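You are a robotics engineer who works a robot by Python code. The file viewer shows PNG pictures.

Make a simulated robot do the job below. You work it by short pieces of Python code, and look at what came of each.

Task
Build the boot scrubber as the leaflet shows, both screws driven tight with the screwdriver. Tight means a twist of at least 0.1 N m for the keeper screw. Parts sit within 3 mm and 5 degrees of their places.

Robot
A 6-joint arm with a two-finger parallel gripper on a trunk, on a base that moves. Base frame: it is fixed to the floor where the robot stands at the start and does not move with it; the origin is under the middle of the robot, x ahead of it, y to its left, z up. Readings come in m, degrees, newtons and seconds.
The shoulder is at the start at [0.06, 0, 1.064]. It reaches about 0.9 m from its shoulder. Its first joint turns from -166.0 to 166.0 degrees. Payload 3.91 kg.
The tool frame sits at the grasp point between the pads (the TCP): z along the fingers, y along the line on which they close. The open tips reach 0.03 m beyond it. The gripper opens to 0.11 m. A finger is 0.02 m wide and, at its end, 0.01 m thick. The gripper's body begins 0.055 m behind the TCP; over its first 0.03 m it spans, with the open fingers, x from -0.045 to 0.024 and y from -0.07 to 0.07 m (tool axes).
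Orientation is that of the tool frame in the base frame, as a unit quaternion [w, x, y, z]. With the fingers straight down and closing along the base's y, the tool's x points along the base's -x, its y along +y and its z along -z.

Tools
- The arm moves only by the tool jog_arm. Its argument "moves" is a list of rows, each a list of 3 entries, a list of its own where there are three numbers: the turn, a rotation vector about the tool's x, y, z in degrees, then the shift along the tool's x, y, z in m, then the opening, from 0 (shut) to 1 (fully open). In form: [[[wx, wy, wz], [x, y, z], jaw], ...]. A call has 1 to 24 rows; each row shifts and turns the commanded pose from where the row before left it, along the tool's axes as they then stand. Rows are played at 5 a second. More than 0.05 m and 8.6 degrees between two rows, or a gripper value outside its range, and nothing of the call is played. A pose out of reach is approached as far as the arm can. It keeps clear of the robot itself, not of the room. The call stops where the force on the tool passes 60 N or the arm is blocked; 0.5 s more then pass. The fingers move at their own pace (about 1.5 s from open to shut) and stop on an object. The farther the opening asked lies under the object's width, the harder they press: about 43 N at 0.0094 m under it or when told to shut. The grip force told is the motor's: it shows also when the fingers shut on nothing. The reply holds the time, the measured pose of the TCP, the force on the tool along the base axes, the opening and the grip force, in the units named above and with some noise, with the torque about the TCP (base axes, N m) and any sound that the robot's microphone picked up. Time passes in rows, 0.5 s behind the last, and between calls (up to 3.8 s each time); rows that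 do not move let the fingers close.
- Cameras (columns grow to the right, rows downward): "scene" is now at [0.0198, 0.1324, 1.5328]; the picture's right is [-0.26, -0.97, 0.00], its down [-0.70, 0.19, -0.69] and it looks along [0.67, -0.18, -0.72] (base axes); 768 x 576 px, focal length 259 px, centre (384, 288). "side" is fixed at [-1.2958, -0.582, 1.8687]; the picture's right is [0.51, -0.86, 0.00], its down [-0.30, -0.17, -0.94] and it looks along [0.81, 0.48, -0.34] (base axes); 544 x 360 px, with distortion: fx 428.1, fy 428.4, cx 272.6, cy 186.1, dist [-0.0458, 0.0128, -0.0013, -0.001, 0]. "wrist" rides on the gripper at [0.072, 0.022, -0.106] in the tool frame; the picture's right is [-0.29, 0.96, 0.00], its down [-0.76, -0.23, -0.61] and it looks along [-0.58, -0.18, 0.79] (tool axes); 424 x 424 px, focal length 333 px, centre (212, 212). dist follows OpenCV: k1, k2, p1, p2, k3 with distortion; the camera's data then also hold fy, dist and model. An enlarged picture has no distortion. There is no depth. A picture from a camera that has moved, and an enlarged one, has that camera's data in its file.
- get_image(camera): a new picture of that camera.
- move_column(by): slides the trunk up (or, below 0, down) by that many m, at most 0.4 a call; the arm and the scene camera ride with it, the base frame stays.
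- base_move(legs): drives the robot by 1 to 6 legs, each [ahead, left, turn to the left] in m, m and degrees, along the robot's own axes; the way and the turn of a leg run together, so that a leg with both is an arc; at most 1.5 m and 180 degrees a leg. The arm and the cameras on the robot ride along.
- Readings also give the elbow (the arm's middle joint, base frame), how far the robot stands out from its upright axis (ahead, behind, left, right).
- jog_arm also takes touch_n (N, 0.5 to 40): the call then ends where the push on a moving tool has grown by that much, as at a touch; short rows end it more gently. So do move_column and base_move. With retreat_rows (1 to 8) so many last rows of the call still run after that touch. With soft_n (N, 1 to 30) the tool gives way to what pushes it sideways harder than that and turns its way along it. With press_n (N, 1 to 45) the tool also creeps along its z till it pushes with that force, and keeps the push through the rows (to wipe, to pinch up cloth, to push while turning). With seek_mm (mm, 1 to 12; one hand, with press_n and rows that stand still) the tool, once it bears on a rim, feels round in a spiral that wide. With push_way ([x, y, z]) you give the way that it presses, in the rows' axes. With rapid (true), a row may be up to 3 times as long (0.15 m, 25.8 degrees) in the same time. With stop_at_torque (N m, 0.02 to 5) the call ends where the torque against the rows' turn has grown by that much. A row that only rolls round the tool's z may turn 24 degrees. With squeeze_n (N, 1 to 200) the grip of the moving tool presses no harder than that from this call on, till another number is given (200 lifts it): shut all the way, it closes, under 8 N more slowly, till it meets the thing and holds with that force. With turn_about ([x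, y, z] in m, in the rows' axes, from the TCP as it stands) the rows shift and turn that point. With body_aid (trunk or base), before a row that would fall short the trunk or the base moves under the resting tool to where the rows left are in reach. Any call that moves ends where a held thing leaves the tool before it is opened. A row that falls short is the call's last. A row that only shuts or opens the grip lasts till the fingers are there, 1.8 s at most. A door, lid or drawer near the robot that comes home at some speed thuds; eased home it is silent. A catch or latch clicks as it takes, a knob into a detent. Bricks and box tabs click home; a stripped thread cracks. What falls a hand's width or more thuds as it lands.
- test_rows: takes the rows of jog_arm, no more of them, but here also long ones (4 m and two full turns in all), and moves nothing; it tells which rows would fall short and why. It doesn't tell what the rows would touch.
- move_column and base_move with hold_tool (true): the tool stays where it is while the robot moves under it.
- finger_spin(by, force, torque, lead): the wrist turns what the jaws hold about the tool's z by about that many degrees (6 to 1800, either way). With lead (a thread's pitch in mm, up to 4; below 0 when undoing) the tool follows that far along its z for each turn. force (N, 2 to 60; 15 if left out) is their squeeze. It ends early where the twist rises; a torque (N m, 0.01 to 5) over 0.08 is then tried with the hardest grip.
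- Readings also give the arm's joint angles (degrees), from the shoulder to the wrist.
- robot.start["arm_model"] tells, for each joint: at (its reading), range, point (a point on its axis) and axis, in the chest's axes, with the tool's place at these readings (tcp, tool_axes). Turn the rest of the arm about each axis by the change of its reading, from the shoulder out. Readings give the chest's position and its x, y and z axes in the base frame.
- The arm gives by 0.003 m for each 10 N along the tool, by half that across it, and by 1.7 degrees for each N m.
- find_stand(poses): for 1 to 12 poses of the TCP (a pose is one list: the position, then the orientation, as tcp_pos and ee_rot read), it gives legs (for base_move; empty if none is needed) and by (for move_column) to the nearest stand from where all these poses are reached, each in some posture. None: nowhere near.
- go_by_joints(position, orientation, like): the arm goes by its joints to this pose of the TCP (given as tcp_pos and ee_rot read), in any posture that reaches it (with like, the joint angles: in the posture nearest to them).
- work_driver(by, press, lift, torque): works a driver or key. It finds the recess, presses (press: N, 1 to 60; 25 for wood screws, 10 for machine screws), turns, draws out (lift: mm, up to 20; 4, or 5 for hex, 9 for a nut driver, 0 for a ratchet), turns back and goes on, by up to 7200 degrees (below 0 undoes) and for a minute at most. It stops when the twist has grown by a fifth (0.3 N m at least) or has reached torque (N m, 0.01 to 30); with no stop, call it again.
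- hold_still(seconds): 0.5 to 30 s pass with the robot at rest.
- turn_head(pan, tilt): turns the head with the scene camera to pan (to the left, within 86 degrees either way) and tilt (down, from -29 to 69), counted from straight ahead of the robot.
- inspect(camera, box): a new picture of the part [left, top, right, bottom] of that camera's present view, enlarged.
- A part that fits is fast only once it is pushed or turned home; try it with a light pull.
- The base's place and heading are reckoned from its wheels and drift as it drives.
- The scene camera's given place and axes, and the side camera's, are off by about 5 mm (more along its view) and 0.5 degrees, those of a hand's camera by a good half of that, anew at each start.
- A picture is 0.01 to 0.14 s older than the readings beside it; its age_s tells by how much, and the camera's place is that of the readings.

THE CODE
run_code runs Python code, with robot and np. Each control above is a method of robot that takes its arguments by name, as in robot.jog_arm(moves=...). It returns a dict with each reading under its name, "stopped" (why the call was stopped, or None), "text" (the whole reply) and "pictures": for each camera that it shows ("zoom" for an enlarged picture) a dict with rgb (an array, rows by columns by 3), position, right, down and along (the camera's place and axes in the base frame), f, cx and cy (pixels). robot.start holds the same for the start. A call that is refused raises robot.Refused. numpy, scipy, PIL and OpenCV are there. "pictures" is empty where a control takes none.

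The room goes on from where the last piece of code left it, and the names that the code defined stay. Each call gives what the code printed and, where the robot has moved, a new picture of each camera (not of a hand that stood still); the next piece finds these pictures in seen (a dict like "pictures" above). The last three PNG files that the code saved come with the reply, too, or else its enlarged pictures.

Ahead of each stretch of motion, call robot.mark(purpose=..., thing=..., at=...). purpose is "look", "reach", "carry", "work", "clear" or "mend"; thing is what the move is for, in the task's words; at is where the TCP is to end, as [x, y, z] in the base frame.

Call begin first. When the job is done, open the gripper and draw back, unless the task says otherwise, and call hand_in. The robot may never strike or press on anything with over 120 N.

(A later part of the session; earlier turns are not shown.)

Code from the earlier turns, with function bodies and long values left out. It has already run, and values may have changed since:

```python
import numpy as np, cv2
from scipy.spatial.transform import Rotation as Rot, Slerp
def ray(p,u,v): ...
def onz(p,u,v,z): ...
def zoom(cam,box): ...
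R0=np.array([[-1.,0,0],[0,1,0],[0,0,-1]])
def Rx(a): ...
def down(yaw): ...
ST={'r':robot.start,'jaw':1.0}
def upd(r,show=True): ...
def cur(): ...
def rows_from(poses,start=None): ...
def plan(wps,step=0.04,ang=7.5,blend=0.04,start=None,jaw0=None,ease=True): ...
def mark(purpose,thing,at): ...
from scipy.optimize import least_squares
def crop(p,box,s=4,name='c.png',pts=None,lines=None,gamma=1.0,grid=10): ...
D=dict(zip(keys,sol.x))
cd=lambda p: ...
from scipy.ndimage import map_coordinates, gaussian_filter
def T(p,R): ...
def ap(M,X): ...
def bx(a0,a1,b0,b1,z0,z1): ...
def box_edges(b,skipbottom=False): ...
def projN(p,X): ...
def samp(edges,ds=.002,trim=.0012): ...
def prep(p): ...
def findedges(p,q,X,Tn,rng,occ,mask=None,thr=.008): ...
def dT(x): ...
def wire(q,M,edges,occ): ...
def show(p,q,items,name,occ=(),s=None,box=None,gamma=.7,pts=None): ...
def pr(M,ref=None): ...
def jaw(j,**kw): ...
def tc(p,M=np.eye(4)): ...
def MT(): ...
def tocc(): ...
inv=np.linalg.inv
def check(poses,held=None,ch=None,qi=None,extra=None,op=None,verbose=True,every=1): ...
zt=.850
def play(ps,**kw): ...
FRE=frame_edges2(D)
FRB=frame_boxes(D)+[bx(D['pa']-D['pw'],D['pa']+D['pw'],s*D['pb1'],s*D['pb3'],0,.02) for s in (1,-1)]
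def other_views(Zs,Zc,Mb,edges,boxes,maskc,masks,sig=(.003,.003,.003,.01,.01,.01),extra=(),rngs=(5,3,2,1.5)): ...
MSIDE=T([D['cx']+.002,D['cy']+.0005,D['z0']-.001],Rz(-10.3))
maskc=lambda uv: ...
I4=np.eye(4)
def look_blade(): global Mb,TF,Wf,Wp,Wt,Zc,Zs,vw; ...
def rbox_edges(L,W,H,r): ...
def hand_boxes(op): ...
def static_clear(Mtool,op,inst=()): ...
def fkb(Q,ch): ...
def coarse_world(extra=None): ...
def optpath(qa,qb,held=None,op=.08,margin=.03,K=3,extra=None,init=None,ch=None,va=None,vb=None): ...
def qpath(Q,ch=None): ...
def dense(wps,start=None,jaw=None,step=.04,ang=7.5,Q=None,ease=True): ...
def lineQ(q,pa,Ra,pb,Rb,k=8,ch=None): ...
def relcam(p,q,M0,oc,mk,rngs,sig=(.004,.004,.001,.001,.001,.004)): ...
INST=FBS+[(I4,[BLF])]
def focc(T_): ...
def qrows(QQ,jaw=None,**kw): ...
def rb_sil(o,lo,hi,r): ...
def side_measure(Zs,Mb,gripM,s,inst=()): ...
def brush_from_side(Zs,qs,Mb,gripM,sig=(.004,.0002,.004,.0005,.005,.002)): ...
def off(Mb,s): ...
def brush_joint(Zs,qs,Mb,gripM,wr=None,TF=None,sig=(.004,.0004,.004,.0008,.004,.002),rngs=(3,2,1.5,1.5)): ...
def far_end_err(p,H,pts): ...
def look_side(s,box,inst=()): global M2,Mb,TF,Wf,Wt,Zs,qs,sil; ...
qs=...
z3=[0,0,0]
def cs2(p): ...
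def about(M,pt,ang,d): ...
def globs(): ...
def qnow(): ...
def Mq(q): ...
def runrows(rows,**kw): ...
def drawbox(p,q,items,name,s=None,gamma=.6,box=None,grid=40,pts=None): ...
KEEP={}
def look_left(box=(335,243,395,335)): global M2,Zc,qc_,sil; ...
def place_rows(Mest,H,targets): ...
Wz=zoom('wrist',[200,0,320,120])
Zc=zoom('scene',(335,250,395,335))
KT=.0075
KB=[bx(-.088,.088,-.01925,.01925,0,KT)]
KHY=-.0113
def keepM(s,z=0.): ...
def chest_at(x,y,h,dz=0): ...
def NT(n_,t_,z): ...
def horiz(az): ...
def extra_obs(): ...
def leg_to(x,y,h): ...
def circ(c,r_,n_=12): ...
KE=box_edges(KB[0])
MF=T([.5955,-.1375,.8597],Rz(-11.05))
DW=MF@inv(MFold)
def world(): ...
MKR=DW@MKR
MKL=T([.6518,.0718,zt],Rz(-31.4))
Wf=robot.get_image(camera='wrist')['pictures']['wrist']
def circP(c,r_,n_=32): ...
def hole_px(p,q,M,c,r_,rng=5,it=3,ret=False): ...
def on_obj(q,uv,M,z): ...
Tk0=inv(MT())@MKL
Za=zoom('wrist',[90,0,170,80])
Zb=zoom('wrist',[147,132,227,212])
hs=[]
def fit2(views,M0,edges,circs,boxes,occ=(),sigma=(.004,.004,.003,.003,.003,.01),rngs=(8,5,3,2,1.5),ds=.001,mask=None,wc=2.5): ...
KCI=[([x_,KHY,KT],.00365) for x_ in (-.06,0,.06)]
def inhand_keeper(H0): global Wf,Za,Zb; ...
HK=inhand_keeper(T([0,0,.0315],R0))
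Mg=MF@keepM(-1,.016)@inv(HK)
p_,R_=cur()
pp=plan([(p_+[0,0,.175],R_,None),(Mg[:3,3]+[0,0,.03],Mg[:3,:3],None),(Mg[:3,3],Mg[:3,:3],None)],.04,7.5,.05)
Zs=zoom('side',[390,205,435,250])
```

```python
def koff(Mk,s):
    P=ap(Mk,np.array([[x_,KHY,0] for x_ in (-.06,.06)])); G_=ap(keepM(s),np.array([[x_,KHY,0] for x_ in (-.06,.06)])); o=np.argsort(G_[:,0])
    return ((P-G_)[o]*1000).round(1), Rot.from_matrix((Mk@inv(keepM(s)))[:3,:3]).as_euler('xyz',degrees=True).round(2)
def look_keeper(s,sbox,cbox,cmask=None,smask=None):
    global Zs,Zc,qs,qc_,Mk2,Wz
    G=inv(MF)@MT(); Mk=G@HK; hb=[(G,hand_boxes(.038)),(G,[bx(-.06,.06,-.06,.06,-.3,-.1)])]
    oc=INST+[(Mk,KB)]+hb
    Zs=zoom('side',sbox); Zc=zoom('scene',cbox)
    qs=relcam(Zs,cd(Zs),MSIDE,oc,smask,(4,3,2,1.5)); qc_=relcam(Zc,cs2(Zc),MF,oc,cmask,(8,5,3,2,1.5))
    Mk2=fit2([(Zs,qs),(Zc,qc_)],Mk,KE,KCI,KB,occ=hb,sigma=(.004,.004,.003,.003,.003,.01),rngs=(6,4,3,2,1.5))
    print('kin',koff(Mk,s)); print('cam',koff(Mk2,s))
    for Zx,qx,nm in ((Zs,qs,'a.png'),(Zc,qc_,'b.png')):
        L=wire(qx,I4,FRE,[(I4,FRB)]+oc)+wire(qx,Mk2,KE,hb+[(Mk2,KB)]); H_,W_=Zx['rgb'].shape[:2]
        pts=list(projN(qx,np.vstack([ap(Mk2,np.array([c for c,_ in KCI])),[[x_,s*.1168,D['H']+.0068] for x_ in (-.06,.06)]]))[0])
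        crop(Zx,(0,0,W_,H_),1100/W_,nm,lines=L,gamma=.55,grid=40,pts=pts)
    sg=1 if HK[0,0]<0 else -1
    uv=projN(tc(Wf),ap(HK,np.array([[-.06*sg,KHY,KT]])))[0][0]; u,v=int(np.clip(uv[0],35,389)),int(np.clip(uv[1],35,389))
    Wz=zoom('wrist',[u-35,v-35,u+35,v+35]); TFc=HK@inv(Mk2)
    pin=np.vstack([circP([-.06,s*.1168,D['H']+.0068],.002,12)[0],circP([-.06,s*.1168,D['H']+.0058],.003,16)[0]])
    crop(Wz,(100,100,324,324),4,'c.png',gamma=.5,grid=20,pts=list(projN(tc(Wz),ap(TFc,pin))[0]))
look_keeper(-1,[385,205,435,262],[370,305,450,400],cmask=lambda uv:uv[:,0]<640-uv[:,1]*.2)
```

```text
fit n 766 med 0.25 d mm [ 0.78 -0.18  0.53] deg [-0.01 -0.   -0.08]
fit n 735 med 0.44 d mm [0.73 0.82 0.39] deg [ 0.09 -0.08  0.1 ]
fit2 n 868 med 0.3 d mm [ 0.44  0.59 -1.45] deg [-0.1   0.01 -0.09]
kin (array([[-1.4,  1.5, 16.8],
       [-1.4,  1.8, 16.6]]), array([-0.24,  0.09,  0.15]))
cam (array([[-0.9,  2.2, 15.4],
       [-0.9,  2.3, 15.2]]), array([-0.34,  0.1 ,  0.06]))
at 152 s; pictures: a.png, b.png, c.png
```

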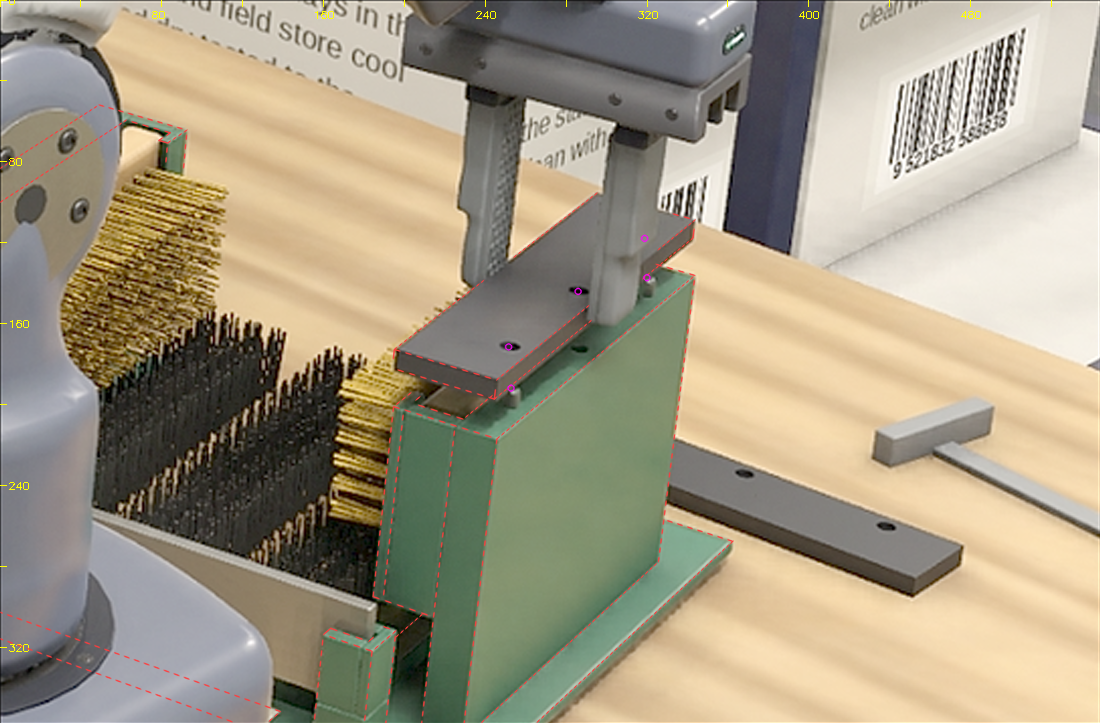

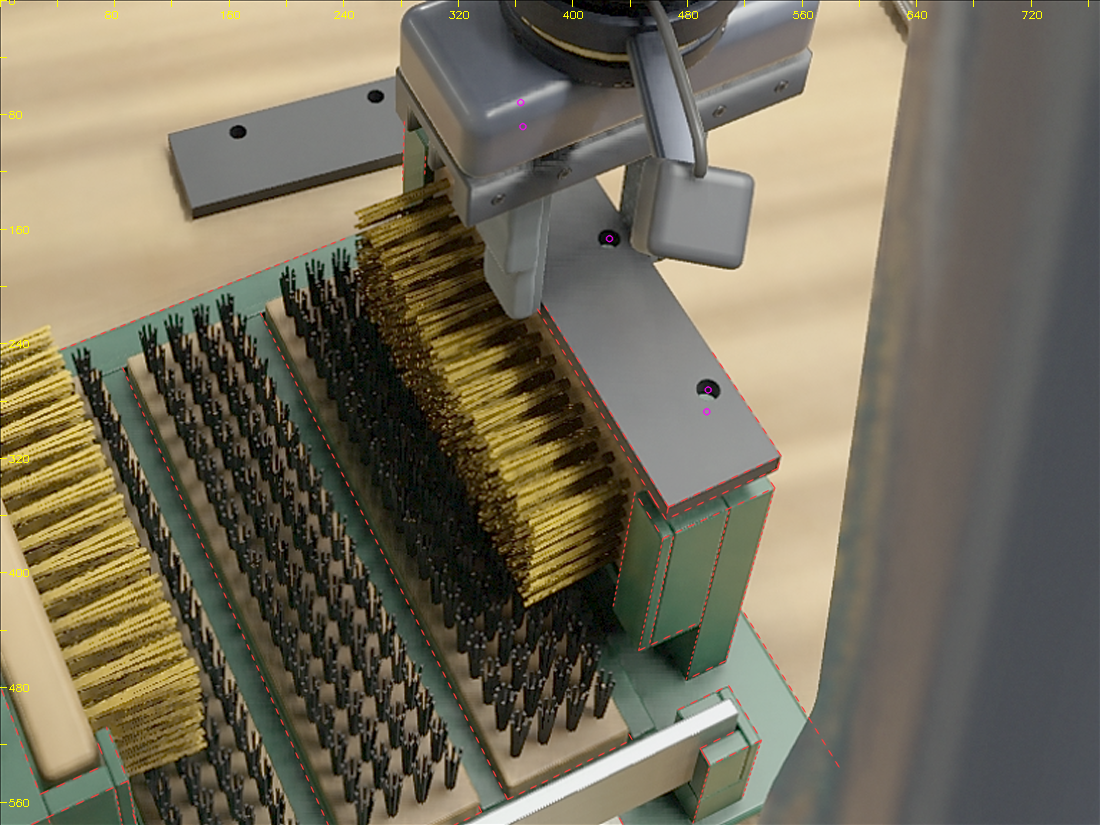

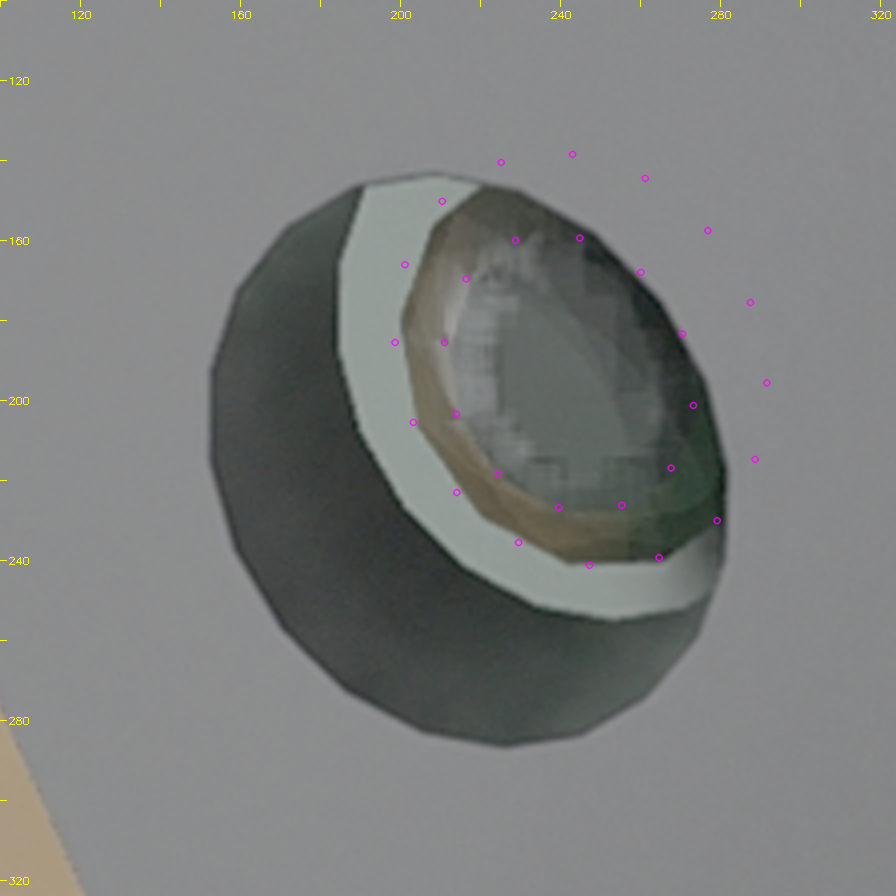

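```python
r=upd(robot.jog_arm(moves=place_rows(Mk2,HK,[keepM(-1,z) for z in (.012,.009,.007,.005,.003,.001,-.001,-.0025)]),touch_n=6))
look_keeper(-1,[385,205,435,262],[370,305,450,400],cmask=lambda uv:uv[:,0]<640-uv[:,1]*.2)
```

```text
t 153.7 tcp [0.5755, -0.24, 1.0154] rpy [  0.1  -0.2 -11. ] F [-1.5, -1.1, 1.0] T [-0.06, 0.01, -0.06] open 0.0372 grip 42.8 stopped stopped in row 8: the force on the tool changed by as much as was asked; the commanded pose now lies on the row's line, as far along as the tool got
   J [7.9, 24.9, 0.0, 112.0, 0.3, 43.0, -17.6] base [0.2247, -0.0605, -20.5] chest z 1.1426
   > joints allow a turn about the tool's z of: [190.0, -150.0]
   > stopped in row 8: the force on the tool changed by as much as was asked; the commanded pose now lies on the row's line, as far along as the tool got
fit n 707 med 0.24 d mm [ 0.37 -0.36  0.78] deg [-0.03  0.   -0.07]
fit n 708 med 0.39 d mm [0.85 0.68 0.23] deg [ 0.08 -0.1   0.07]
fit2 n 892 med 0.29 d mm [-0.8  -0.59 -0.83] deg [-0.1   0.05 -0.16]
kin (array([[0.7, 1. , 1.7],
       [0.7, 1.1, 2.2]]), array([ 0.14, -0.22,  0.04]))
cam (array([[-0.1,  0.6,  1. ],
       [-0.1,  0.3,  1.3]]), array([ 0.04, -0.16, -0.12]))
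at 154 s; pictures: scene, wrist, side, a.png, b.png, c.png
```

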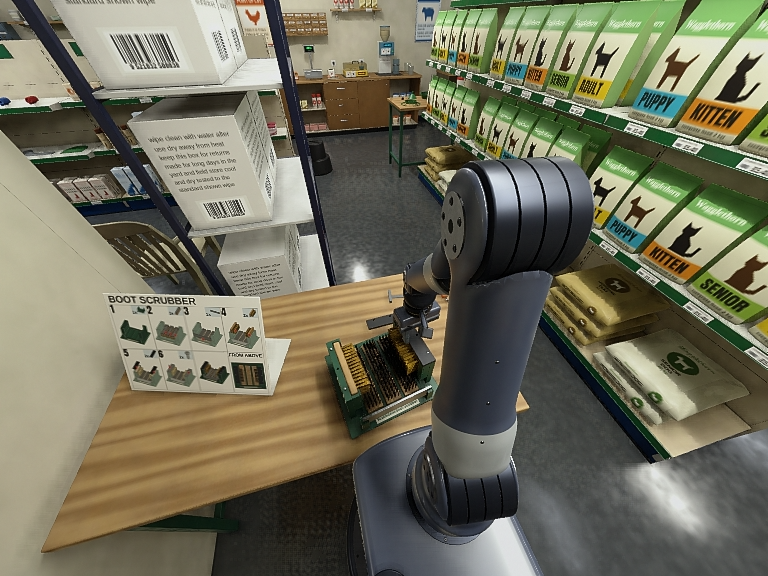

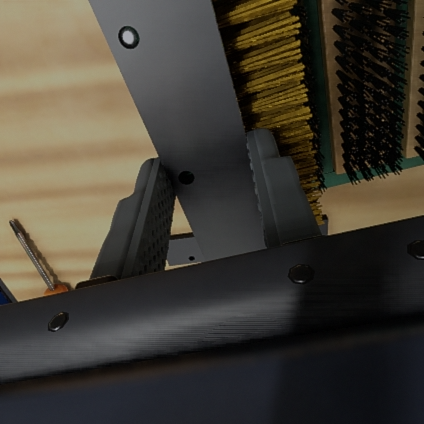

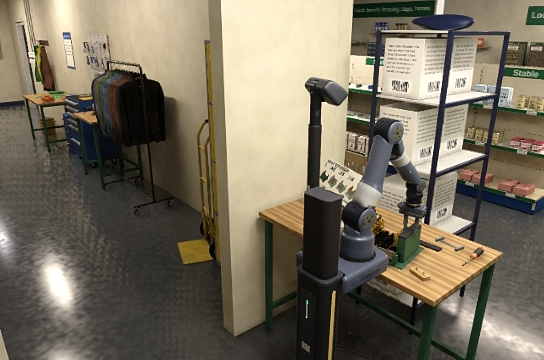

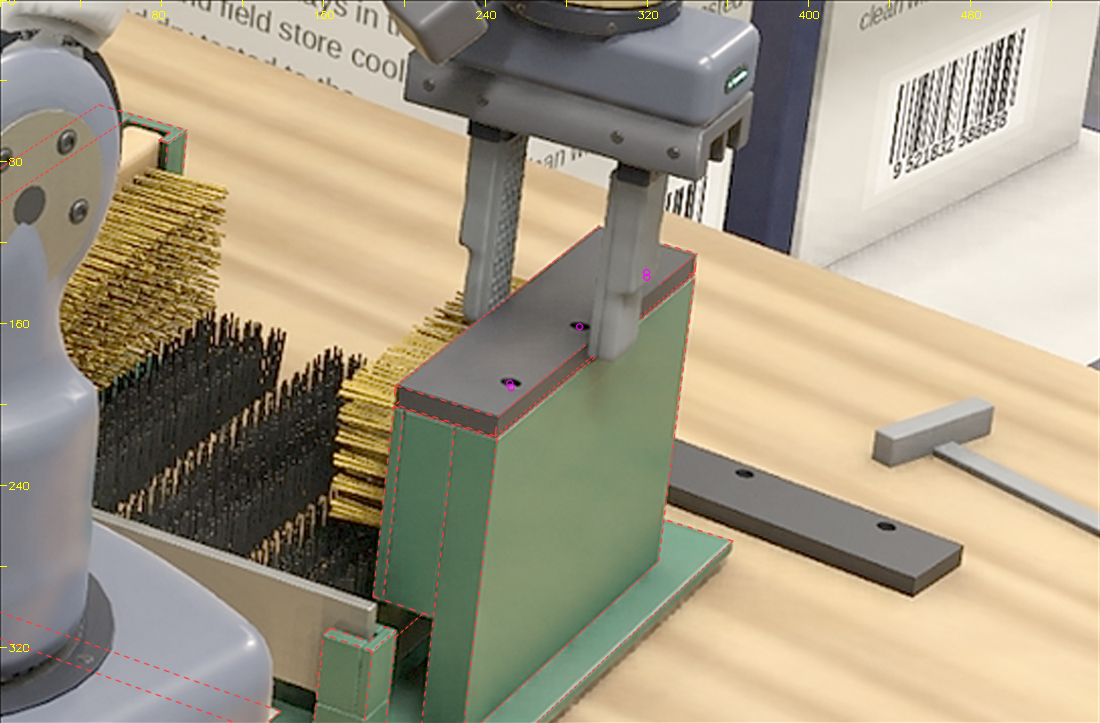

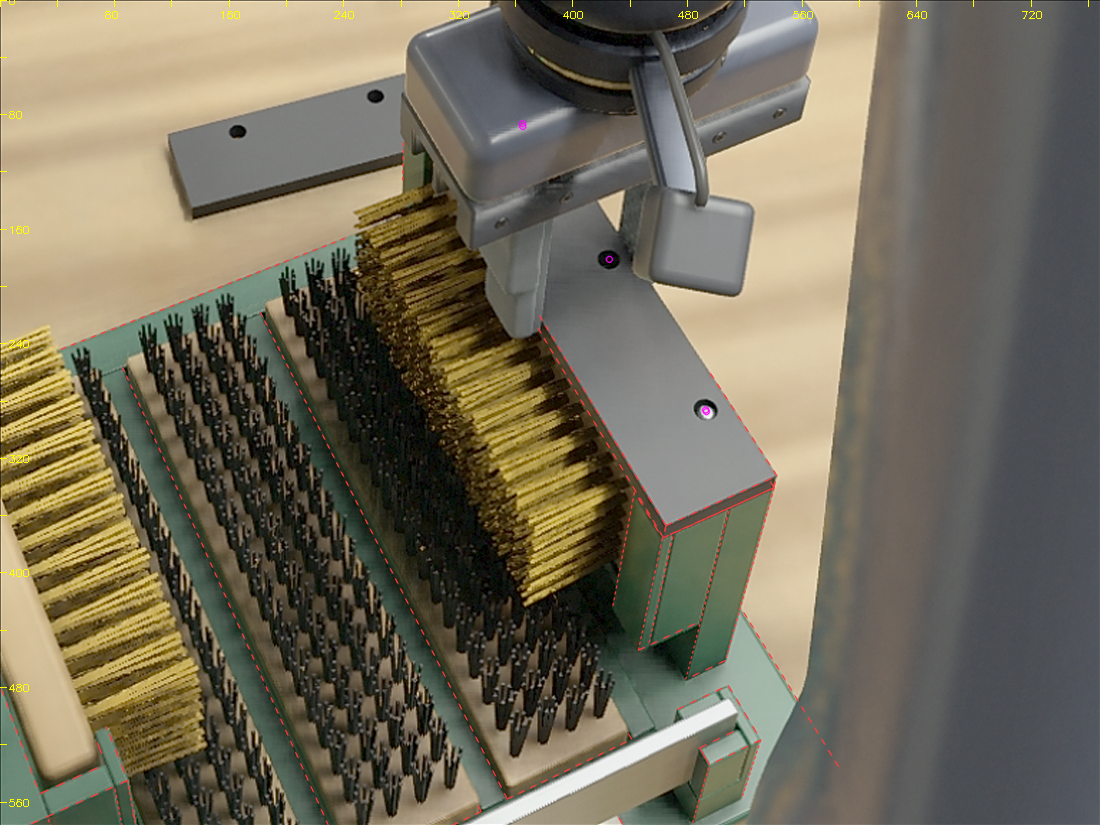

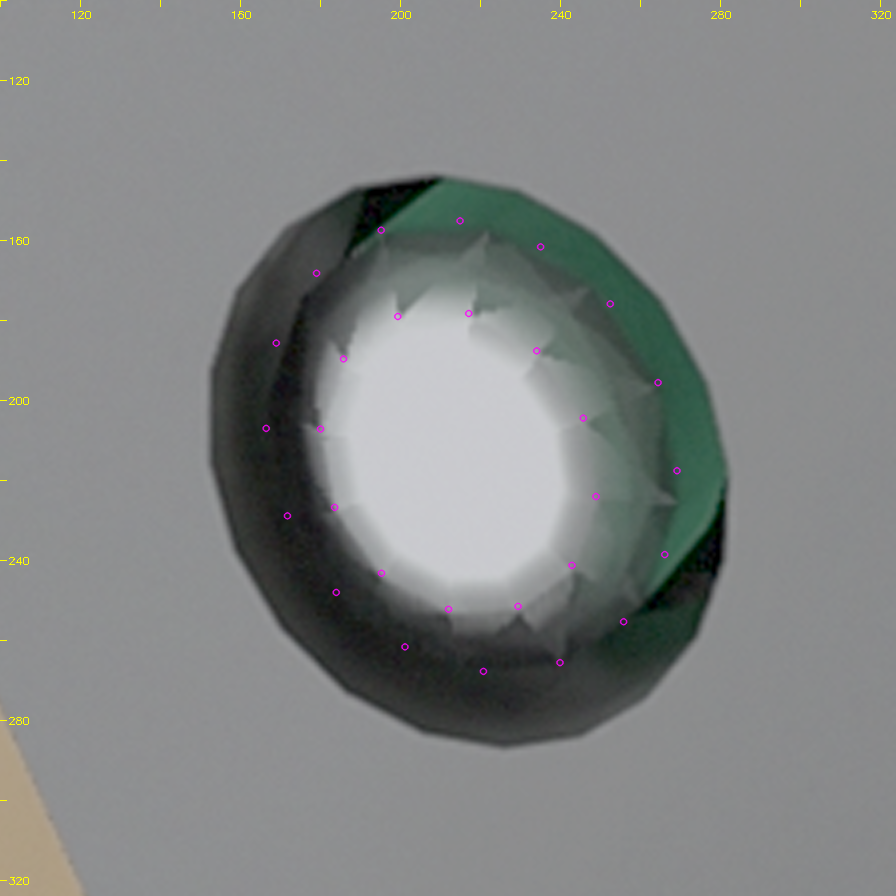

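```python
KT=.008; KB=[bx(-.088,.088,-.01925,.01925,0,KT)]; KE=box_edges(KB[0]); KCI=[([x_,KHY,KT],.00365) for x_ in (-.06,0,.06)]
INST.append((keepM(-1),KB))
q=cs2(KEEP['KR']); HF=[ap(DW,onz(q,*uv,zt+.012)) for uv in [(405,36),(425,37),(401,120),(381,119),(677,77),(697,78),(680,164),(659,163)]]; print(np.round(HF,3), ap(inv(MKR),np.array(HF)).round(3))
_eo=extra_obs
def extra_obs():
    W=_eo(); W['H']=(MKR,[(ap(inv(MKR),np.array(HF)).min(0)*[1,1,0],ap(inv(MKR0),np.array(HF)).max(0))]); W['H']=(MKR0,W['H'][1]); W['kR']=(MF@keepM(-1),KB); return W
MKR0=MKR.copy()
zt2=.852
p_,R_=cur(); Rg=down(-108.2); pg=np.r_[MKR[:2,3],zt2+.032]
mark('clear','keeper',(p_+[0,0,.03]).round(3).tolist())
r=upd(robot.jog_arm(moves=[[z3,z3,.5]])); ST['jaw']=.5
mark('reach','keeper',pg.round(3).tolist())
pp=plan([(p_+[0,0,.045],R_,.5),(np.r_[pg[:2],1.06],down(-100),.5),(pg+[0,0,.06],Rg,.5)],.04,7.5,.05)
Q=check(pp+plan([(pg,Rg,.5)],start=pp[-1][:2]),extra=extra_obs())
```

```text
[[ 0.856 -0.36   0.862]
 [ 0.853 -0.368  0.862]
 [ 0.802 -0.337  0.862]
 [ 0.805 -0.329  0.862]
 [ 0.794 -0.463  0.862]
 [ 0.791 -0.471  0.862]
 [ 0.74  -0.439  0.862]
 [ 0.743 -0.431  0.862]] [[-0.034 -0.134  0.012]
 [-0.043 -0.133  0.012]
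 [-0.029 -0.075  0.012]
 [-0.02  -0.076  0.012]
 [-0.151 -0.107  0.012]
 [-0.16  -0.107  0.012]
 [-0.145 -0.048  0.012]
 [-0.136 -0.049  0.012]]
t 154.3 tcp [0.5737, -0.2399, 1.0145] rpy [  0.1  -0.2 -11. ] F [0.5, -0.1, 0.1] T [-0.03, 0.0, -0.01] open 0.0555 grip 0.1 stopped None
   J [7.8, 24.9, 0.0, 112.1, 0.3, 42.9, -17.5] base [0.2247, -0.0605, -20.5] chest z 1.1427
   > mean force: [-0.52, -0.1, 0.34]
   > joints allow a turn about the tool's z of: [190.0, -150.0]
rows 22 ik err max 0.0 J min [  3.  20.   0.  78.  -0.  43. -17.] max [  8.  59.   0. 111.   0.  61.  84.] end [ 3. 59.  0. 78. -0. 43. 84.] maxstep 8.0
   {('hand', 'table'): (0.004, 21), ('hand', 'frame'): (0.0068, 21), ('hand', 'floorbr'): (0.0362, 21), ('hand', 'inR'): (0.0265, 0), ('hand', 'H'): (0.0143, 21), ('hand', 'kR'): (0.0154, 0), ('wrist', 'frame'): (0.0368, 21), ('wrist', 'inR'): (0.0452, 21), ('wrist', 'kR'): (0.0348, 21)}
at 154 s; pictures: scene, wrist, side
```

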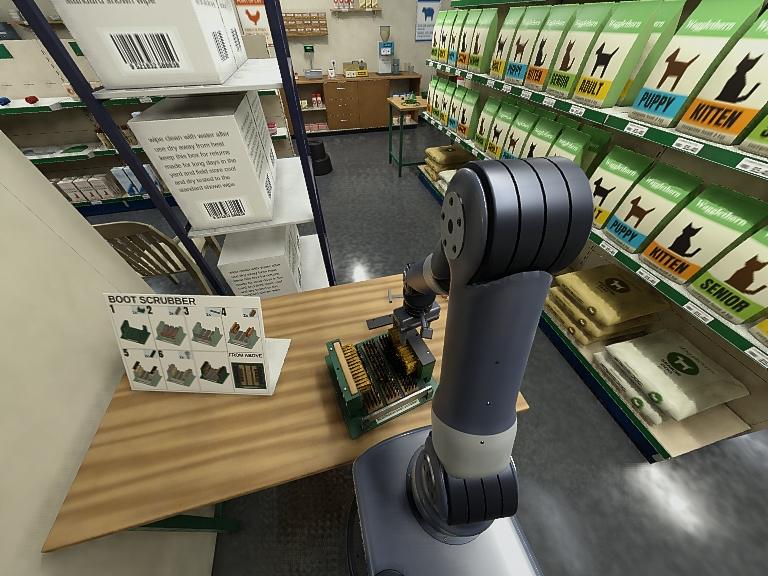

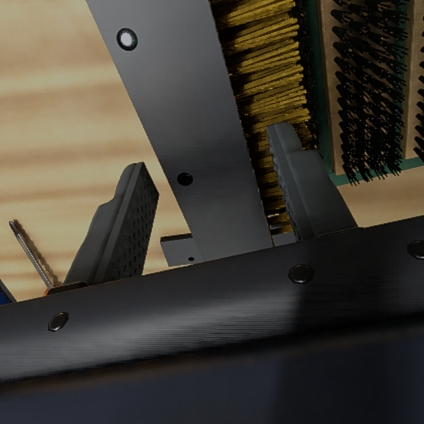

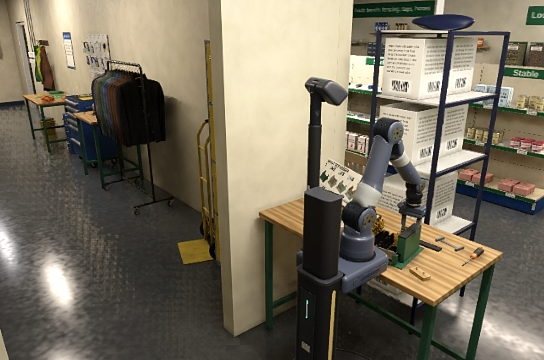

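```python
p_,R_=cur()
pp=plan([(p_+[0,0,.045],R_,.5),(np.r_[pg[:2],1.06],down(-100),.5),(pg+[0,0,.09],Rg,.5),(pg+[0,0,.025],Rg,.5)],.04,7.5,.05)
r=play(pp)
H0=inv(MT())@T([*MKR[:2,3],zt2],MKR[:3,:3])
Wf=robot.get_image(camera='wrist')['pictures']['wrist']
Tk=fit2([(Wf,tc(Wf))],H0,KE,KCI,KB,occ=[tocc()],rngs=(8,5,3,2,1.5)); print(pr(Tk),pr(MT()@Tk))
drawbox(Wf,tc(Wf),[(Tk,KE),(inv(MT())@MF,FRE)],'a.png',pts=list(projN(tc(Wf),ap(Tk,np.array([c for c,_ in KCI])))[0]))
```

```text
t 159.1 tcp [0.741, -0.2826, 0.9112] rpy [  -0.4    0.  -108.1] F [-0.5, 0.2, 0.5] T [-0.01, 0.0, -0.02] open 0.0555 grip 0.1 stopped None
   J [3.2, 55.8, 0.0, 78.6, 0.0, 46.0, 84.4] base [0.2247, -0.0605, -20.5] chest z 1.1434
   > joints allow a turn about the tool's z of: [80.0, -250.0]
fit2 n 494 med 0.22 d mm [ 1.24 -3.59 -0.8 ] deg [ 0.06 -0.06  0.01]
(array([-2.8,  3.5, 60. ]), array([179.65,   0.04,   0.1 ])) (array([ 743.1, -286.2,  851.2]), array([ 0.06, -0.06, 71.83]))
at 159 s; pictures: scene, wrist, side, a.png
```

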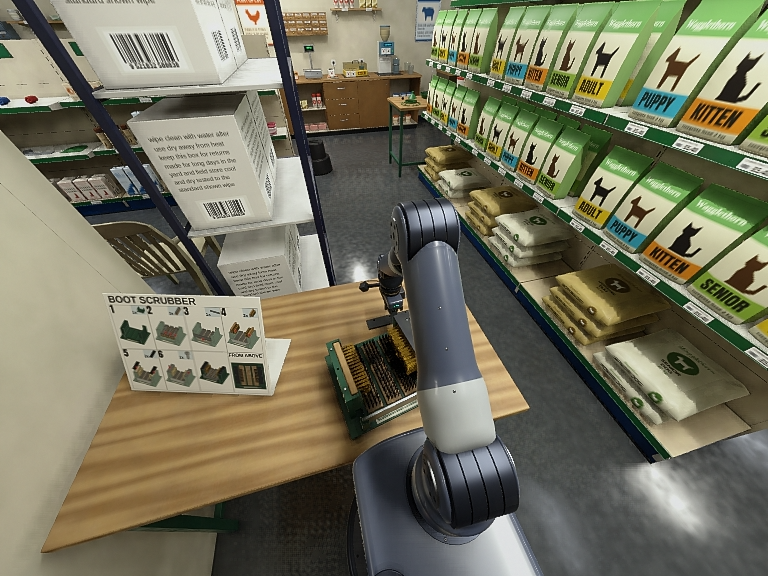

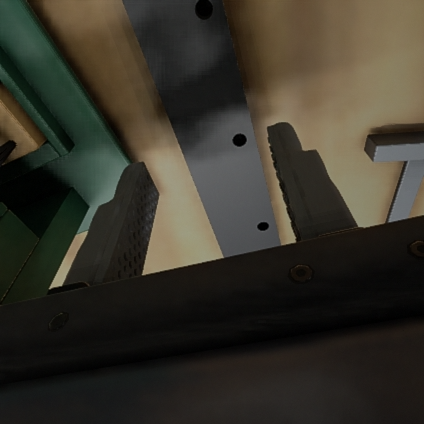

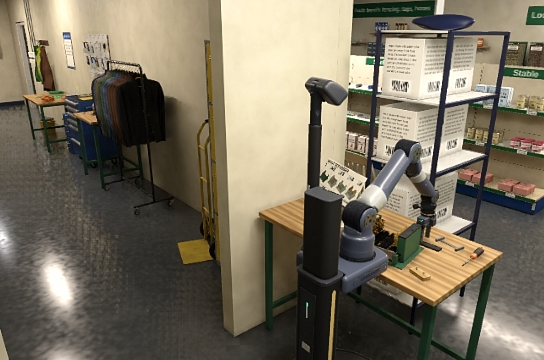

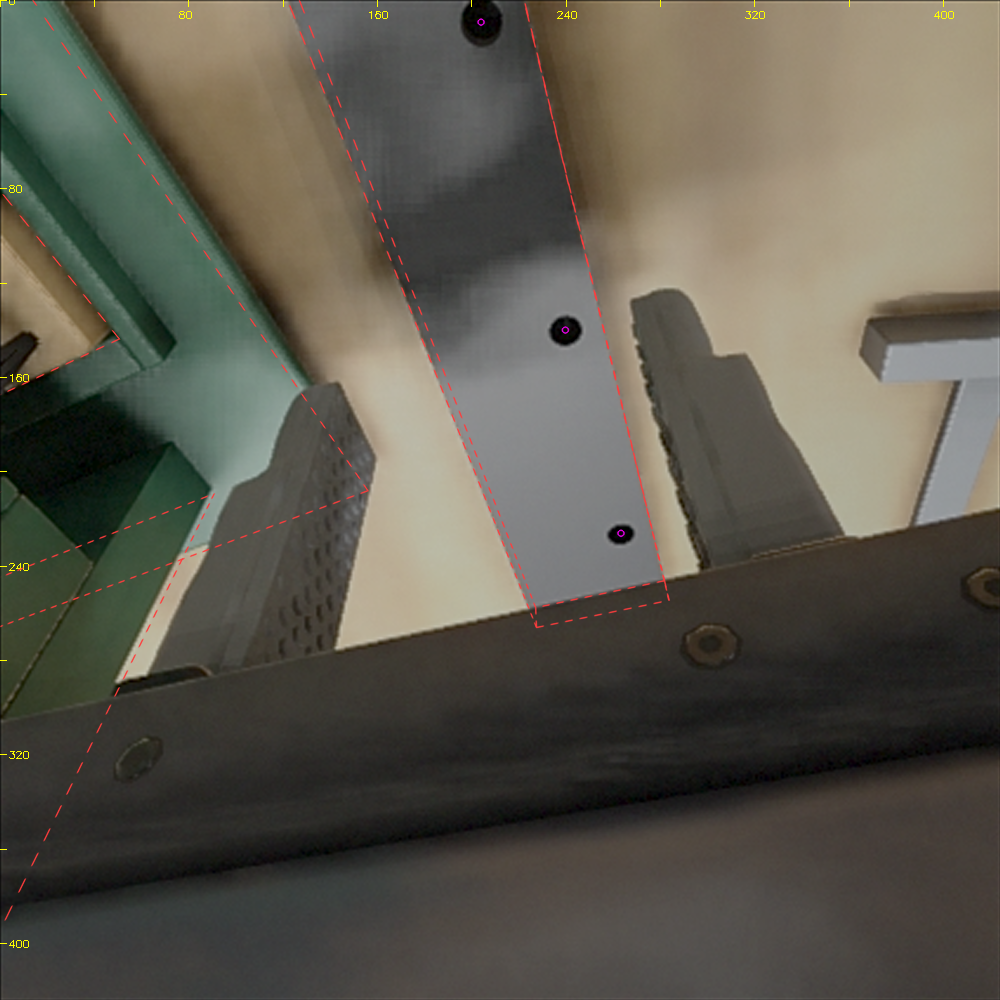

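```python
H0=T([0,0,.032],Rx(180)); M=Tk@inv(H0); print(pr(M))
r=upd(robot.jog_arm(moves=rows_from([(M[:3,3]*[1,1,.55],M[:3,:3],.5),(M[:3,3]*[1,1,.85],M[:3,:3],.5)],(np.zeros(3),np.eye(3)))))
Wf=robot.get_image(camera='wrist')['pictures']['wrist']
Tk=fit2([(Wf,tc(Wf))],T([0,0,.0362],Rx(180)),KE,KCI,KB,occ=[tocc()],rngs=(8,5,3,2,1.5)); print(pr(Tk),pr(MT()@Tk))
M=Tk@inv(H0)
assert abs(M[2,3]-.0042)<.003 and np.abs(M[:2,3]).max()<.003
r=upd(robot.jog_arm(moves=[[z3,M[:3,3].round(4).tolist(),.47]],touch_n=3)); ST['jaw']=.47
r=jaw(.2)
HK=inhand_keeper(H0)
drawbox(Wf,tc(Wf),[(HK,KE)],'a.png',gamma=.5)
```

```text
(array([-2.8,  3.3, 28. ]), array([-0.35,  0.04,  0.1 ]))
t 159.9 tcp [0.7423, -0.2891, 0.887] rpy [   0.1    0.3 -108.1] F [1.2, -0.4, 0.2] T [0.01, -0.01, 0.0] open 0.0555 grip 0.0 stopped None
   J [3.8, 58.9, 0.0, 77.8, 0.6, 43.1, 83.4] base [0.2247, -0.0605, -20.5] chest z 1.1434
   > joints allow a turn about the tool's z of: [80.0, -250.0]
fit2 n 399 med 0.21 d mm [1.4  0.11 0.64] deg [ 0.04 -0.03 -0.24]
(array([ 1.4, -0.1, 35.6]), array([-179.96,    0.03,    0.24])) (array([ 742.8, -287.6,  851.4]), array([-0.07, -0.38, 71.69]))
t 160.7 tcp [0.7423, -0.2874, 0.8826] rpy [   0.1    0.3 -108.1] F [-0.7, 0.9, -0.1] T [-0.01, 0.0, 0.02] open 0.0513 grip 0.0 stopped None
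   J [3.6, 59.4, 0.0, 77.7, 0.5, 42.8, 83.6] base [0.2247, -0.0605, -20.5] chest z 1.1434
   > joints allow a turn about the tool's z of: [80.0, -250.0]
t 161.5 tcp [0.7419, -0.2877, 0.8828] rpy [   0.     0.3 -108.1] F [0.0, -0.7, -0.9] T [-0.03, 0.01, -0.01] open 0.0373 grip 43.0 stopped None
   J [3.7, 59.3, 0.0, 77.7, 0.5, 42.9, 83.6] base [0.2247, -0.0605, -20.5] chest z 1.1434
   > mean force: [0.06, 0.0, 0.03]
   > joints allow a turn about the tool's z of: [80.0, -250.0]
[211.9136  64.3426] [214.4305  73.6601] 0.00741
[211.3389 211.8586] [214.2717 216.19  ] 0.0074
holes (array([ 0.6, -0.1, 31.9]), array([180.  ,  -0.  ,   0.12])) [ 0.0006  0.0001  0.0001 -0.      0.     -0.0021]
at 162 s; pictures: scene, wrist, side, a.png
```

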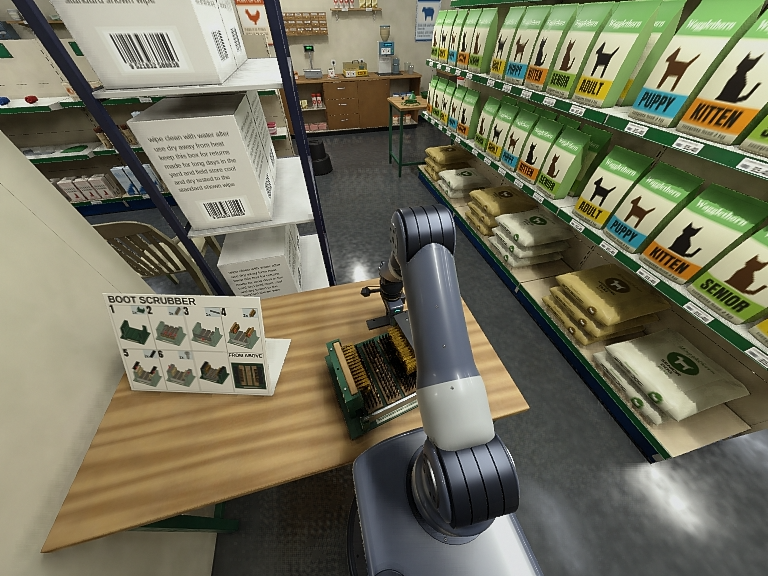

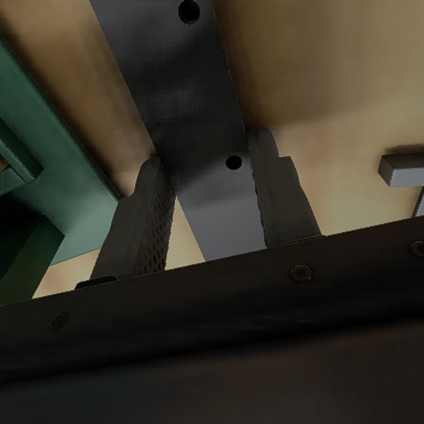

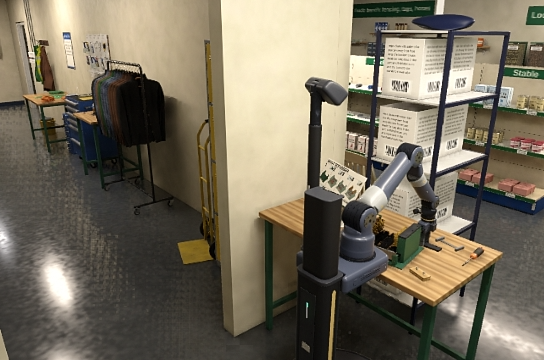

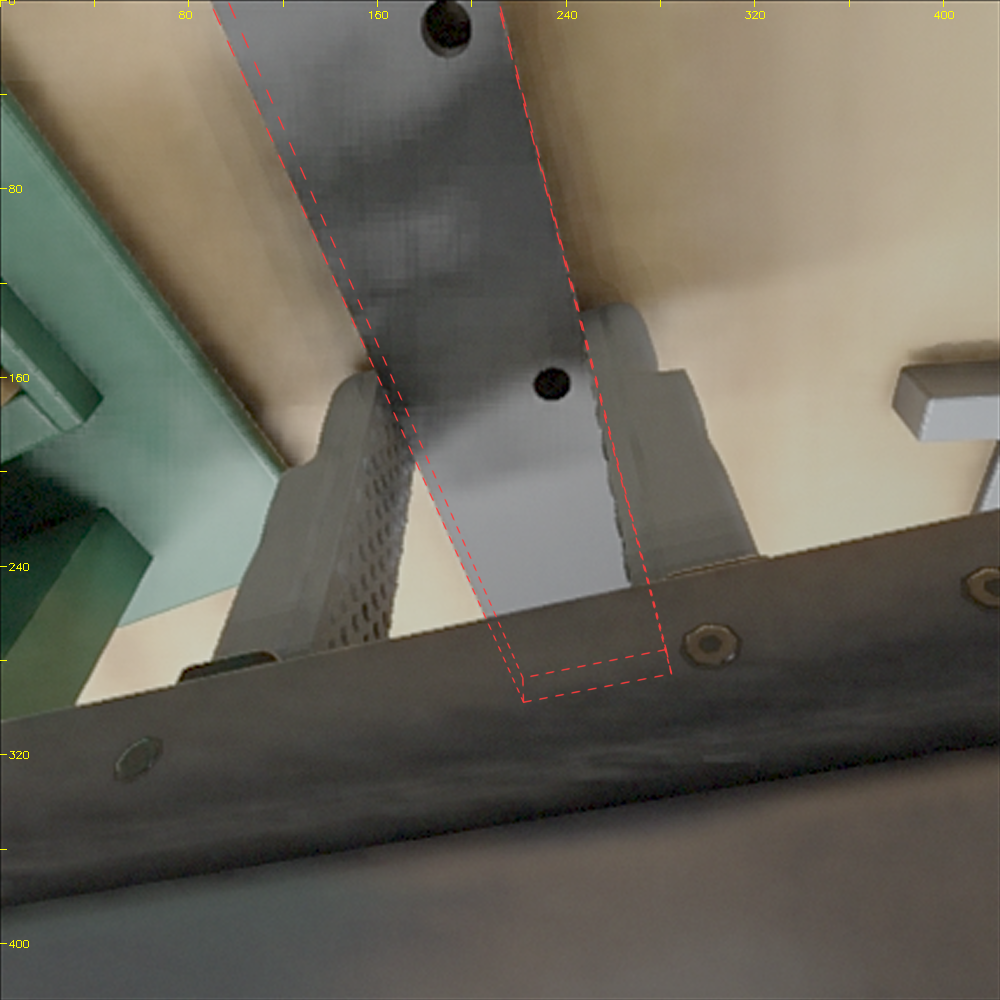

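```python
Mg=MF@keepM(1,.016)@inv(HK); p_,R_=cur()
mark('carry','keeper',(MF@keepM(1,0)@inv(HK))[:3,3].round(3).tolist())
pp=plan([(p_+[0,0,.175],R_,None),(Mg[:3,3]+[0,0,.03],Mg[:3,:3],None),(Mg[:3,3],Mg[:3,:3],None)],.04,7.5,.04)
Q=check(pp,held=(HK,KB),op=.038,extra=extra_obs())
r=play(pp)
```

```text
rows 20 ik err max 0.0 J min [-29.  20.   0.  77.  -0.  45.  19.] max [  4.  57.   0. 110.   0.  62.  84.] end [-29.  23.   0. 110.  -0.  46.  19.] maxstep 6.0
   {('hand', 'table'): (0.0222, 0), ('hand', 'frame'): (0.0179, 19), ('hand', 'floorbr'): (0.0465, 0), ('hand', 'inR'): (0.0373, 0), ('hand', 'inL'): (0.0194, 19), ('hand', 'H'): (0.021, 0), ('hand', 'kR'): (0.0273, 0), ('wrist', 'frame'): (0.0456, 0), ('wrist', 'kR'): (0.0423, 0), ('held', 'table'): (0.02, 0), ('held', 'frame'): (0.0093, 19), ('held', 'inL'): (0.0173, 19), ('held', 'H'): (0.0276, 0), ('held', 'kR'): (0.0434, 8)}
t 166.5 tcp [0.6171, -0.0339, 1.0285] rpy [ -0.2  -0.1 -11.4] F [0.0, 0.2, -0.6] T [-0.01, 0.03, -0.01] open 0.0373 grip 43.1 stopped None
   J [-28.8, 23.9, 0.0, 110.1, -0.3, 45.9, 19.8] base [0.2247, -0.0605, -20.5] chest z 1.1436
   > joints allow a turn about the tool's z of: [150.0, -190.0]
at 167 s; pictures: scene, wrist, side
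```

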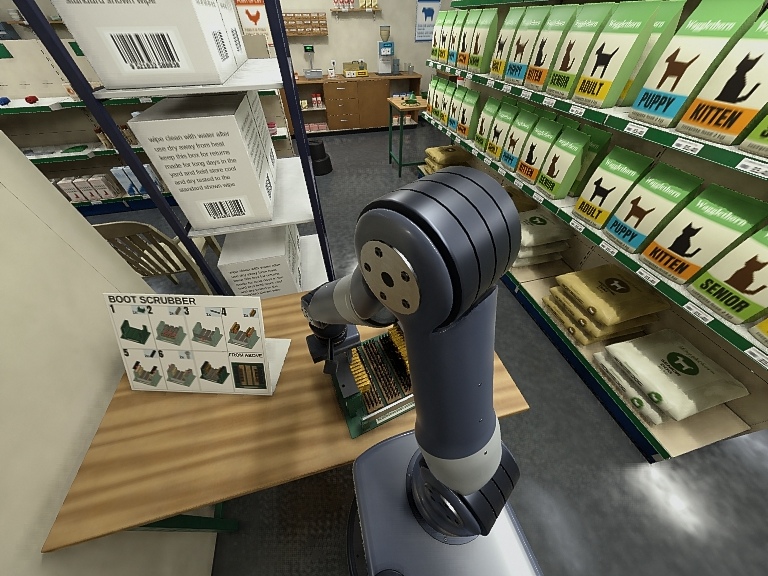

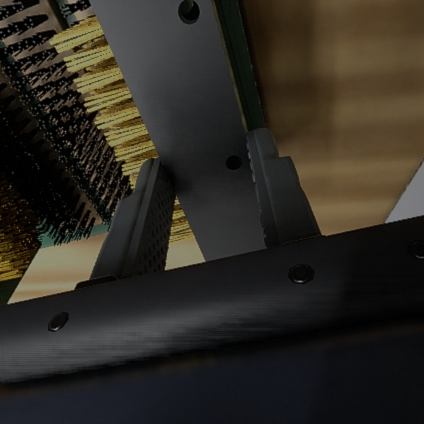

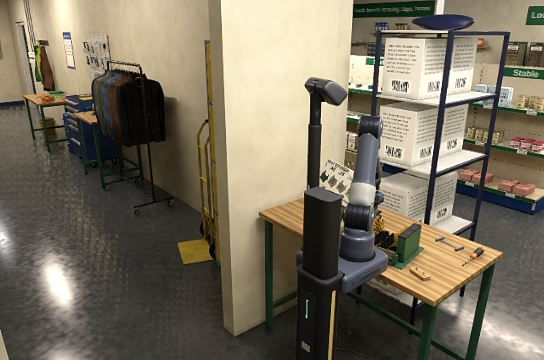

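```python
def look_keeper2(s,cbox,cmask=None):
    global Zc,qc_,Mk2,Wz,Wf
    G=inv(MF)@MT(); Mk=G@HK; hb=[(G,hand_boxes(.038)),(G,[bx(-.06,.06,-.06,.06,-.3,-.1)])]
    oc=INST+[(Mk,KB)]+hb
    Zc=zoom('scene',cbox); qc_=relcam(Zc,cs2(Zc),MF,oc,cmask,(8,5,3,2,1.5))
    Mk2=fit2([(Zc,qc_)],Mk,KE,KCI,KB,occ=hb,sigma=(.004,.004,.0005,.001,.001,.003),rngs=(8,6,4,3,2,1.5))
    print('kin',koff(Mk,s)); print('cam',koff(Mk2,s))
    L=wire(qc_,I4,FRE,[(I4,FRB)]+oc)+wire(qc_,Mk2,KE,hb+[(Mk2,KB)]); H_,W_=Zc['rgb'].shape[:2]
    pts=list(projN(qc_,np.vstack([ap(Mk2,np.array([c for c,_ in KCI])),[[x_,s*.1168,D['H']+.0068] for x_ in (-.06,.06)]]))[0])
    crop(Zc,(0,0,W_,H_),1100/W_,'a.png',lines=L,gamma=.55,grid=40,pts=pts)
    Wf=robot.get_image(camera='wrist')['pictures']['wrist']; TFc=HK@inv(Mk2)
    show(Wf,tc(Wf),[(TFc,FRE,FRB)],'b.png',occ=[tocc(),(HK,KB)]+focc(TFc),gamma=.5)
    Wz=zoom('wrist',[154,0,224,70])
    pin=np.vstack([circP([-.06,s*.1168,D['H']+.0068],.002,12)[0],circP([-.06,s*.1168,D['H']+.0058],.003,16)[0]])
    crop(Wz,(100,0,324,224),4,'c.png',gamma=.5,grid=20,pts=list(projN(tc(Wz),ap(TFc,pin))[0]))
look_keeper2(1,[305,335,405,440],cmask=lambda uv:(uv[:,0]<640)&(uv[:,1]>40))
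```

```text
fit n 738 med 0.39 d mm [ 0.83  1.18 -0.12] deg [ 0.16 -0.04  0.23]
fit2 n 302 med 0.14 d mm [-0.09 -1.52  0.25] deg [-0.01 -0.   -0.15]
kin (array([[ 0.9,  0.6, 14.5],
       [ 0.9, -0.4, 14.8]]), array([-0.22, -0.14, -0.43]))
cam (array([[ 1.1,  2.2, 14.7],
       [ 1.1,  1. , 15. ]]), array([-0.21, -0.14, -0.58]))
at 167 s; pictures: a.png, b.png, c.png
```

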